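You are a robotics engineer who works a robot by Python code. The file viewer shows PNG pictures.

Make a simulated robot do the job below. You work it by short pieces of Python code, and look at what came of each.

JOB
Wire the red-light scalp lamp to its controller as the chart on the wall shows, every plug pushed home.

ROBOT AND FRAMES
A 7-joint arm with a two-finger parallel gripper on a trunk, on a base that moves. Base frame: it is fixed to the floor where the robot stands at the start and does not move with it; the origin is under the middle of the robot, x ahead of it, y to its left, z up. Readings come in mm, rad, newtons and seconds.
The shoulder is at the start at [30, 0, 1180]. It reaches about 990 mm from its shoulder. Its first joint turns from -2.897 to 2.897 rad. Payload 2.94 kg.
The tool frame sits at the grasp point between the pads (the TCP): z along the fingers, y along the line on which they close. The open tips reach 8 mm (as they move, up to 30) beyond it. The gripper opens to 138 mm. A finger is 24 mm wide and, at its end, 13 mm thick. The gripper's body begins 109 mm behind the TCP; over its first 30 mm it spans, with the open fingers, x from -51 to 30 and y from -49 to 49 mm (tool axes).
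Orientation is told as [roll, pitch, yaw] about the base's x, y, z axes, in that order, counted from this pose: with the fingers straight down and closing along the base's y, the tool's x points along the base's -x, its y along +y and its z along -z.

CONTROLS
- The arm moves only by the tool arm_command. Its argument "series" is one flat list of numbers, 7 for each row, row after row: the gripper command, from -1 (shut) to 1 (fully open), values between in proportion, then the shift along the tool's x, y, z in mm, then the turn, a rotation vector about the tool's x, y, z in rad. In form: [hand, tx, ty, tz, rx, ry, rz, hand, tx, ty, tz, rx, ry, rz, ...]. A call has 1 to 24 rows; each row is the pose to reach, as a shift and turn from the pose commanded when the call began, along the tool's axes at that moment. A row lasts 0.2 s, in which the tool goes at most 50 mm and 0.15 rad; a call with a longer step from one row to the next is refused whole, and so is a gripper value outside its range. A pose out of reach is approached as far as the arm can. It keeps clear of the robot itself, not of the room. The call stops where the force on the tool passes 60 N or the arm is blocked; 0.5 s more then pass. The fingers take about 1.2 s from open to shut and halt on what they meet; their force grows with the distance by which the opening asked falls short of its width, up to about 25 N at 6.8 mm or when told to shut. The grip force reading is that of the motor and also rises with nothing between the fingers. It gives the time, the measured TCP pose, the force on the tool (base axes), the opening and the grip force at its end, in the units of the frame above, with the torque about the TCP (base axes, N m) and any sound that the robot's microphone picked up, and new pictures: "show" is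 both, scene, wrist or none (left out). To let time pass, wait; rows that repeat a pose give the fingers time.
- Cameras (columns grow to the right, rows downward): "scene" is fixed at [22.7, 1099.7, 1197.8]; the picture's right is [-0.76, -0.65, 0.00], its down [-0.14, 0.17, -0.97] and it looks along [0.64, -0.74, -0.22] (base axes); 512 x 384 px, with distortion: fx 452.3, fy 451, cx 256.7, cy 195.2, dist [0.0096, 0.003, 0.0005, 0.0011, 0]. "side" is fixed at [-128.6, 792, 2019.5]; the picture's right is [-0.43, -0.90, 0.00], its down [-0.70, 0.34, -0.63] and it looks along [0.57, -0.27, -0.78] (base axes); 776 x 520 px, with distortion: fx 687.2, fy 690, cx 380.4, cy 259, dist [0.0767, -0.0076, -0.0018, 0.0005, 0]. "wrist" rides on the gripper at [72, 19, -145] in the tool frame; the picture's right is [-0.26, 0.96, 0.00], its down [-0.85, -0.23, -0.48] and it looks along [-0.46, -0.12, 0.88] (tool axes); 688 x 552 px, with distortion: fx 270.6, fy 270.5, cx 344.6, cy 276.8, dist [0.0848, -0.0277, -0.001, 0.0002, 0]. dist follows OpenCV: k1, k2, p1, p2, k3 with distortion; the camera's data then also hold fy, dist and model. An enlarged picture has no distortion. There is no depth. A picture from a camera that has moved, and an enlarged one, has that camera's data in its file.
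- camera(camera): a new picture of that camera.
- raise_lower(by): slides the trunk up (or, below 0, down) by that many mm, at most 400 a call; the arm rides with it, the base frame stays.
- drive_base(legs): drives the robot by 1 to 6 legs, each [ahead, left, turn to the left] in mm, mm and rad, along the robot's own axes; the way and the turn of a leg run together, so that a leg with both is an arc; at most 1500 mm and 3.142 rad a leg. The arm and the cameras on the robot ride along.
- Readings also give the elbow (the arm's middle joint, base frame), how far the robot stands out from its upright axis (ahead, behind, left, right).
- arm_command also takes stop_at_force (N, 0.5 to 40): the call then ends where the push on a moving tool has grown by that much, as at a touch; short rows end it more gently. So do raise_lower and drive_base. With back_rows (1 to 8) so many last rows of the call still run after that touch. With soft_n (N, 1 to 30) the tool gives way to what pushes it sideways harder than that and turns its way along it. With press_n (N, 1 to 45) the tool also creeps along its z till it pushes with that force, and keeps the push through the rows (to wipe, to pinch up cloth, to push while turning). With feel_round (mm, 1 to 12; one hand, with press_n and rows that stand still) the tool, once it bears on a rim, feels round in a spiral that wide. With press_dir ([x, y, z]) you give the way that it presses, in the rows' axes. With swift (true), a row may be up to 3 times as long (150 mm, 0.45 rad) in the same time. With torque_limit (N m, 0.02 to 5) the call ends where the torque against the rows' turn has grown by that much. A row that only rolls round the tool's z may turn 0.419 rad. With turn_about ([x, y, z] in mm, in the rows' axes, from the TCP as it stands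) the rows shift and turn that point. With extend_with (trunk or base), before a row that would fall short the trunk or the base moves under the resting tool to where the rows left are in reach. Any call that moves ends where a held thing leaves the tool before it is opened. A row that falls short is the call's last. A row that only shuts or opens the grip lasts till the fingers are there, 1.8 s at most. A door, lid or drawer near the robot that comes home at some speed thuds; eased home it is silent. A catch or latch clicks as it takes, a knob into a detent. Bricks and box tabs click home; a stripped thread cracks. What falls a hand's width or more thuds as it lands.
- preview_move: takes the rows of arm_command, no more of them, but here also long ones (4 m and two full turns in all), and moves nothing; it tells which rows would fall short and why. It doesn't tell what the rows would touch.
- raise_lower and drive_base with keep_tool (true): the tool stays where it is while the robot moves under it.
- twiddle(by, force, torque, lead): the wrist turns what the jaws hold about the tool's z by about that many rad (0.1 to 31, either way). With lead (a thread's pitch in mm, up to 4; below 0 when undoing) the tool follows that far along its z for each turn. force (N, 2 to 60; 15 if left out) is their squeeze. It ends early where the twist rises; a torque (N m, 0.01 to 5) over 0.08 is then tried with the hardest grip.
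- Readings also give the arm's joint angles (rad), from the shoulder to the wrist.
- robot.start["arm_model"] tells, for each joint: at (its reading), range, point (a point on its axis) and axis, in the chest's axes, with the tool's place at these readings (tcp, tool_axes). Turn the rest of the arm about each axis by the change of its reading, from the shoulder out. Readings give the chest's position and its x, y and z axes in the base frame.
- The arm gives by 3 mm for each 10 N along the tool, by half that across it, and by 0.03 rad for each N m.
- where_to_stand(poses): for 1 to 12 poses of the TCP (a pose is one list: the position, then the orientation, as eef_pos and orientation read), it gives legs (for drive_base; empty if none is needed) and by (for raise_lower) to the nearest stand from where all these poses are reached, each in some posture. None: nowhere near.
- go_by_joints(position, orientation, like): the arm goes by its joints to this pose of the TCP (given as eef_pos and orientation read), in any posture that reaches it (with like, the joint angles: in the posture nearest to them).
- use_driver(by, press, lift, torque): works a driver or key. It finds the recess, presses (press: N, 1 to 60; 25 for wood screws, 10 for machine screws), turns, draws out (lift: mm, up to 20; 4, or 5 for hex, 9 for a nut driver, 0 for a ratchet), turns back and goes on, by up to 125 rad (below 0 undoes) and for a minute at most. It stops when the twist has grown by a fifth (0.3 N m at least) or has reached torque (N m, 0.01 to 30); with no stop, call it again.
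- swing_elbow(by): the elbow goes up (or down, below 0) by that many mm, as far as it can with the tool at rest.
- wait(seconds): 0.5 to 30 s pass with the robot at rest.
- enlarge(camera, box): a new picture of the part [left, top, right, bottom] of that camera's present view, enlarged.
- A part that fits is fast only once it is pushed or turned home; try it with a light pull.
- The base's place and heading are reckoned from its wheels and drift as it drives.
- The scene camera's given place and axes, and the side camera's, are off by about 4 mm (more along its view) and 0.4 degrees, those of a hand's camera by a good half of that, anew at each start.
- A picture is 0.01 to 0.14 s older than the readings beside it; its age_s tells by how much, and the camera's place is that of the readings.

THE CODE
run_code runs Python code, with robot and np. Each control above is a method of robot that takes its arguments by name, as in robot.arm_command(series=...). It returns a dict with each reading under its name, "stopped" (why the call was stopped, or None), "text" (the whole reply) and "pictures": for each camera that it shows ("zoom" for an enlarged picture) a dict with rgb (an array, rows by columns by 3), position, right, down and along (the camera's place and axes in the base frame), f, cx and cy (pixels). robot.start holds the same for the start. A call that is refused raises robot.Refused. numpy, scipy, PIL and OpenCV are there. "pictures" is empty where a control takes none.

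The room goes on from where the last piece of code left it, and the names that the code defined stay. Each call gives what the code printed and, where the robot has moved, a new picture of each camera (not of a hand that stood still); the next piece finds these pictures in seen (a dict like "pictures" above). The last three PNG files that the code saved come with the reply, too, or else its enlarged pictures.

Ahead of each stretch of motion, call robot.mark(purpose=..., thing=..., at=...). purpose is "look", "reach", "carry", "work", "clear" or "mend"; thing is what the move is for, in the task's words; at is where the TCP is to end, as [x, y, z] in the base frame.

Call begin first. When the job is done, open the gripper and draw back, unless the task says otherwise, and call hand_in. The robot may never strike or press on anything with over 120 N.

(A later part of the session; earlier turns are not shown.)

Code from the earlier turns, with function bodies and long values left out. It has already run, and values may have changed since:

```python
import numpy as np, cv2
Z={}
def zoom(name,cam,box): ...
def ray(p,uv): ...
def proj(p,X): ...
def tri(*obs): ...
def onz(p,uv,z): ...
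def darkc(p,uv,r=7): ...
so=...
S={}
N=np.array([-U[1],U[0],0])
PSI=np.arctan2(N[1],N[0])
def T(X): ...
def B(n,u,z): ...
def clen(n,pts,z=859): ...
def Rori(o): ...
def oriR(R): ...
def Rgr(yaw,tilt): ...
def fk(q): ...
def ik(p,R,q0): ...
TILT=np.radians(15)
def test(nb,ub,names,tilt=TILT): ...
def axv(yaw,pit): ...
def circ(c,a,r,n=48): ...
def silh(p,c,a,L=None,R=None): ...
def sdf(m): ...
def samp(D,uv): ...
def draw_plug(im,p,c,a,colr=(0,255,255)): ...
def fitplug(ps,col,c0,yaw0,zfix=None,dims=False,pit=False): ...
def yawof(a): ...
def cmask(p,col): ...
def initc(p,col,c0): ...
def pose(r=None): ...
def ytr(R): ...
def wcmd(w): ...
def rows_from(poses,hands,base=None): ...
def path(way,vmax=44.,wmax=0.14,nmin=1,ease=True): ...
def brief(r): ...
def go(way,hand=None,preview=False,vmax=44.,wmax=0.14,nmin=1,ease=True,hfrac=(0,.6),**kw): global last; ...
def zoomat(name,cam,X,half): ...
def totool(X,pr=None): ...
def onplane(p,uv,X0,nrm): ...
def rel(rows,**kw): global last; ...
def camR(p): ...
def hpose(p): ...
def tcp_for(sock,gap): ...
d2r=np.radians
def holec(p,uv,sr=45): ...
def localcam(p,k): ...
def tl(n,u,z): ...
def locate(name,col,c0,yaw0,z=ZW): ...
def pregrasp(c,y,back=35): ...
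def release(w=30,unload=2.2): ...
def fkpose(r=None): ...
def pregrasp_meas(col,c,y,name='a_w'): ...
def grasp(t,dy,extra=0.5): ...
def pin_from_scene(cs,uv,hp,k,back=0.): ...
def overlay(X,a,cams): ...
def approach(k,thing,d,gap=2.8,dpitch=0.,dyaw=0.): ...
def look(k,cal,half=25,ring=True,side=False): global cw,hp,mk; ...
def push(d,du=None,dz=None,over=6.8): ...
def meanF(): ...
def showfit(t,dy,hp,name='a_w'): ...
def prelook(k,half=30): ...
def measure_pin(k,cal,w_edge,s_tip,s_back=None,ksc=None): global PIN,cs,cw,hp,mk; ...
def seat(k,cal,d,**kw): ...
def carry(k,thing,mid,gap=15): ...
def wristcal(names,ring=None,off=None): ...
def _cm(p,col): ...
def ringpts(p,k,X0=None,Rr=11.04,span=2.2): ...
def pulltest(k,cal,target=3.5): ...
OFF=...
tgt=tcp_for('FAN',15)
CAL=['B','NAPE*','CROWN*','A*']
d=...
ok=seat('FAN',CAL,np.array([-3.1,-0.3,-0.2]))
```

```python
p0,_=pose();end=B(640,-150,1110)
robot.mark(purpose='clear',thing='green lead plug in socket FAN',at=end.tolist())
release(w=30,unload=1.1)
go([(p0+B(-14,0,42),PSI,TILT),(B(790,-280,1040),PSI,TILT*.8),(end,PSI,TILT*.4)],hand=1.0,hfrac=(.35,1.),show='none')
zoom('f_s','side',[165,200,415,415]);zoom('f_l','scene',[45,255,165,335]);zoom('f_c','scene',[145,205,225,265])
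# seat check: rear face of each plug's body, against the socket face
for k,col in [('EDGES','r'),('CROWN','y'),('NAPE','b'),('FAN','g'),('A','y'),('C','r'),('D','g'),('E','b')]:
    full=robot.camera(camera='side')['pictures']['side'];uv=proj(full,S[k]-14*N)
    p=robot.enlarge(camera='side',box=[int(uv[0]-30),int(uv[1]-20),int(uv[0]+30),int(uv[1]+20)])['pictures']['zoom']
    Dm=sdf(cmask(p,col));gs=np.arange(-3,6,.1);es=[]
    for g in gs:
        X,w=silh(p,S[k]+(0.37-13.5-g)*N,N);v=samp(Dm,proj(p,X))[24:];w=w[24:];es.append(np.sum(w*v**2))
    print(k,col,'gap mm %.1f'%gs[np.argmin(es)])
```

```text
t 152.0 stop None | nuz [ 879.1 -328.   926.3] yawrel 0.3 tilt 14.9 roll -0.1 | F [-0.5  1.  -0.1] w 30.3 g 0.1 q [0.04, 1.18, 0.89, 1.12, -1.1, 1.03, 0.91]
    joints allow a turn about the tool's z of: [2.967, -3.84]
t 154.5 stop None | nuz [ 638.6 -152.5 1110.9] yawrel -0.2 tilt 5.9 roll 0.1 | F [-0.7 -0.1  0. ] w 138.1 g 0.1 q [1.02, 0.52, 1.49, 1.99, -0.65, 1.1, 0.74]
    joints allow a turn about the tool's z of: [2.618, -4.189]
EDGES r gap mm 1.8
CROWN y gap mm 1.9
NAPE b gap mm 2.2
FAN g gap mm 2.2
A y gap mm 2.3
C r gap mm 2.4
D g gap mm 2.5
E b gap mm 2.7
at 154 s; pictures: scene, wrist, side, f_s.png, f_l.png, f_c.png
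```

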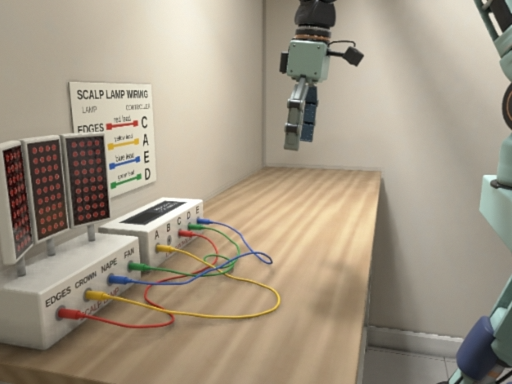

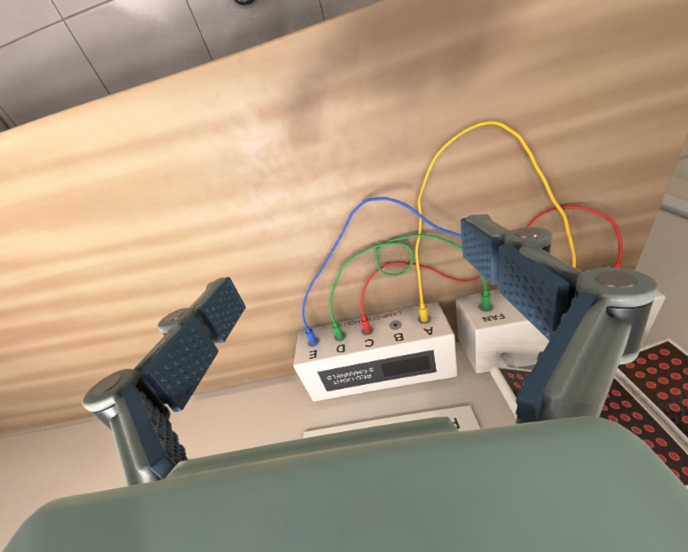

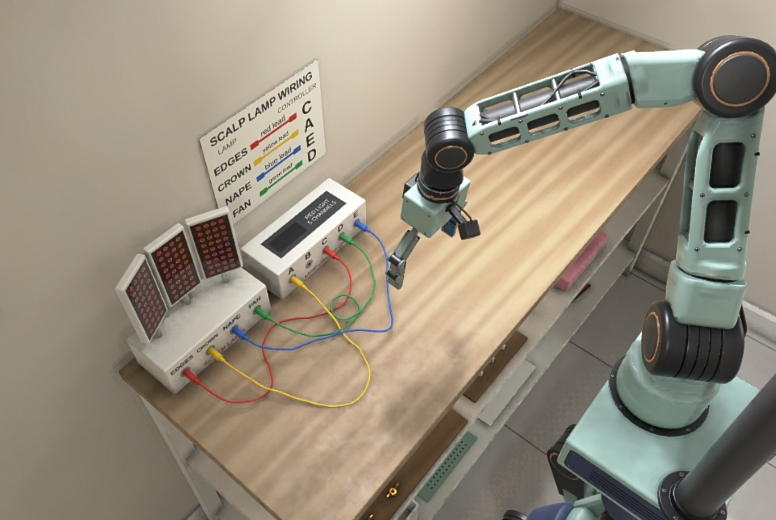

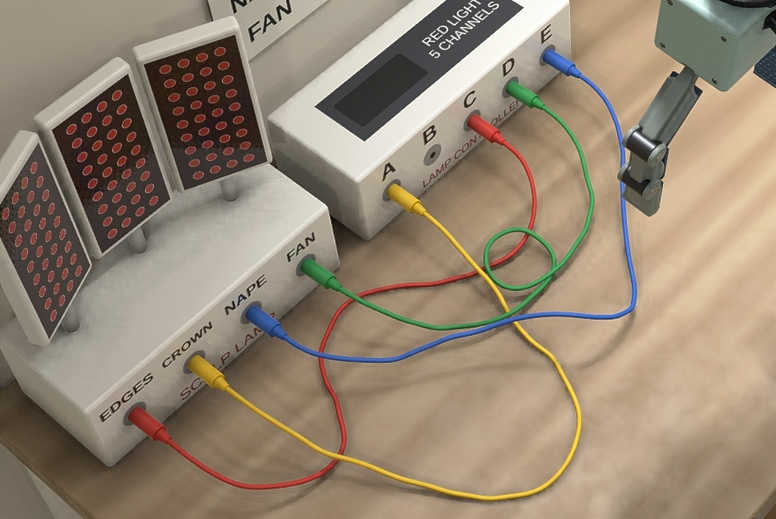

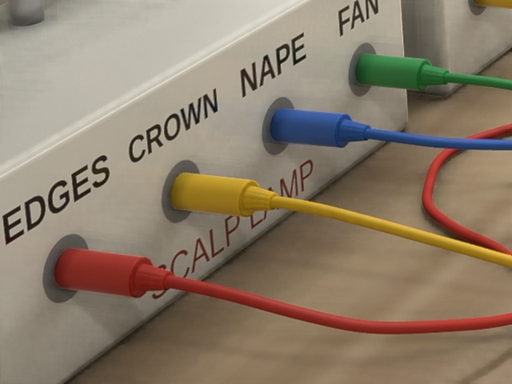

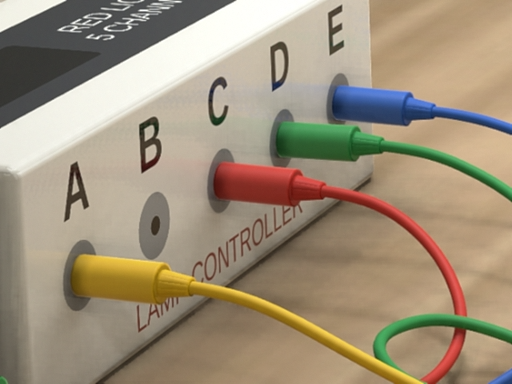

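```python
for k,col in [('EDGES','r'),('CROWN','y'),('NAPE','b'),('FAN','g'),('A','y'),('C','r'),('D','g'),('E','b')]:
    out=[]
    for (n,uv0),cam in zip(so[k],('side','scene')):
        o,dr=ray(Z[n],darkc(Z[n],uv0));H=o+dr*((S[k]-o)@dr)
        full=robot.camera(camera=cam)['pictures'][cam];uv=proj(full,S[k]-14*N)
        p=robot.enlarge(camera=cam,box=[int(uv[0]-30),int(uv[1]-21),int(uv[0]+30),int(uv[1]+21)])['pictures']['zoom']
        Dm=sdf(cmask(p,col));gs=np.arange(-3,6,.1);es=[]
        for g in gs:
            X,w=silh(p,H+(0.37-13.5-g)*N,N);v=samp(Dm,proj(p,X))[24:];es.append(np.sum(w[24:]*v**2))
        out.append(round(float(gs[np.argmin(es)]),1))
    print(k,col,'gap side/scene',out)
zoom('f_ctl','side',[230,165,380,305]);print('B moved px',np.array(darkc(Z['f_ctl'],(402,367)))-darkc(Z['s_ctl'],(402,367)))
zoom('f_lamp','side',[120,255,290,400])
zoomat('f_w','wrist',S['C']+OFF,120)
```

```text
EDGES r gap side/scene [0.8, 0.7]
CROWN y gap side/scene [0.6, 0.6]
NAPE b gap side/scene [0.7, 1.0]
FAN g gap side/scene [0.7, 0.7]
A y gap side/scene [0.6, 0.4]
C r gap side/scene [0.4, 0.3]
D g gap side/scene [0.5, 0.6]
E b gap side/scene [0.6, 0.6]
B moved px [-0.  0.]
at 154 s; pictures: f_ctl.png, f_lamp.png, f_w.png
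```

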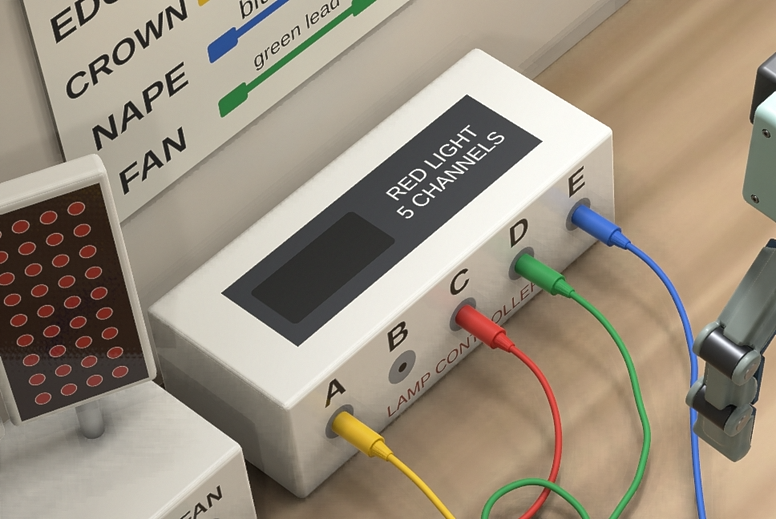

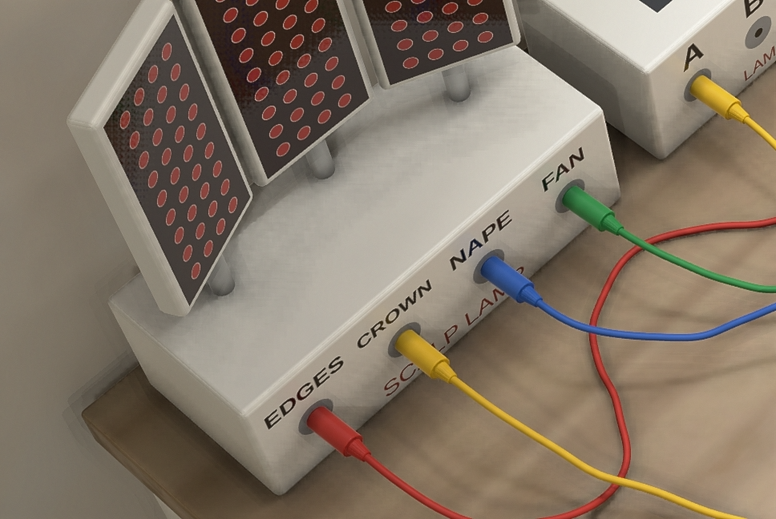

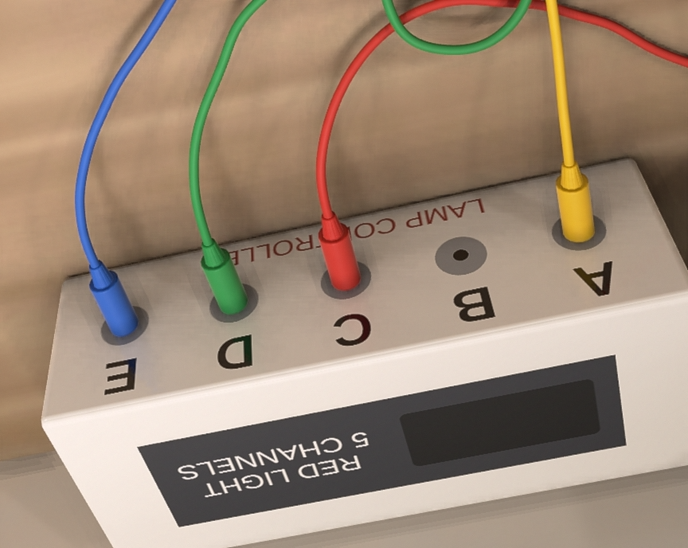

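Request:
hand_in()

```text
Handed in.
```

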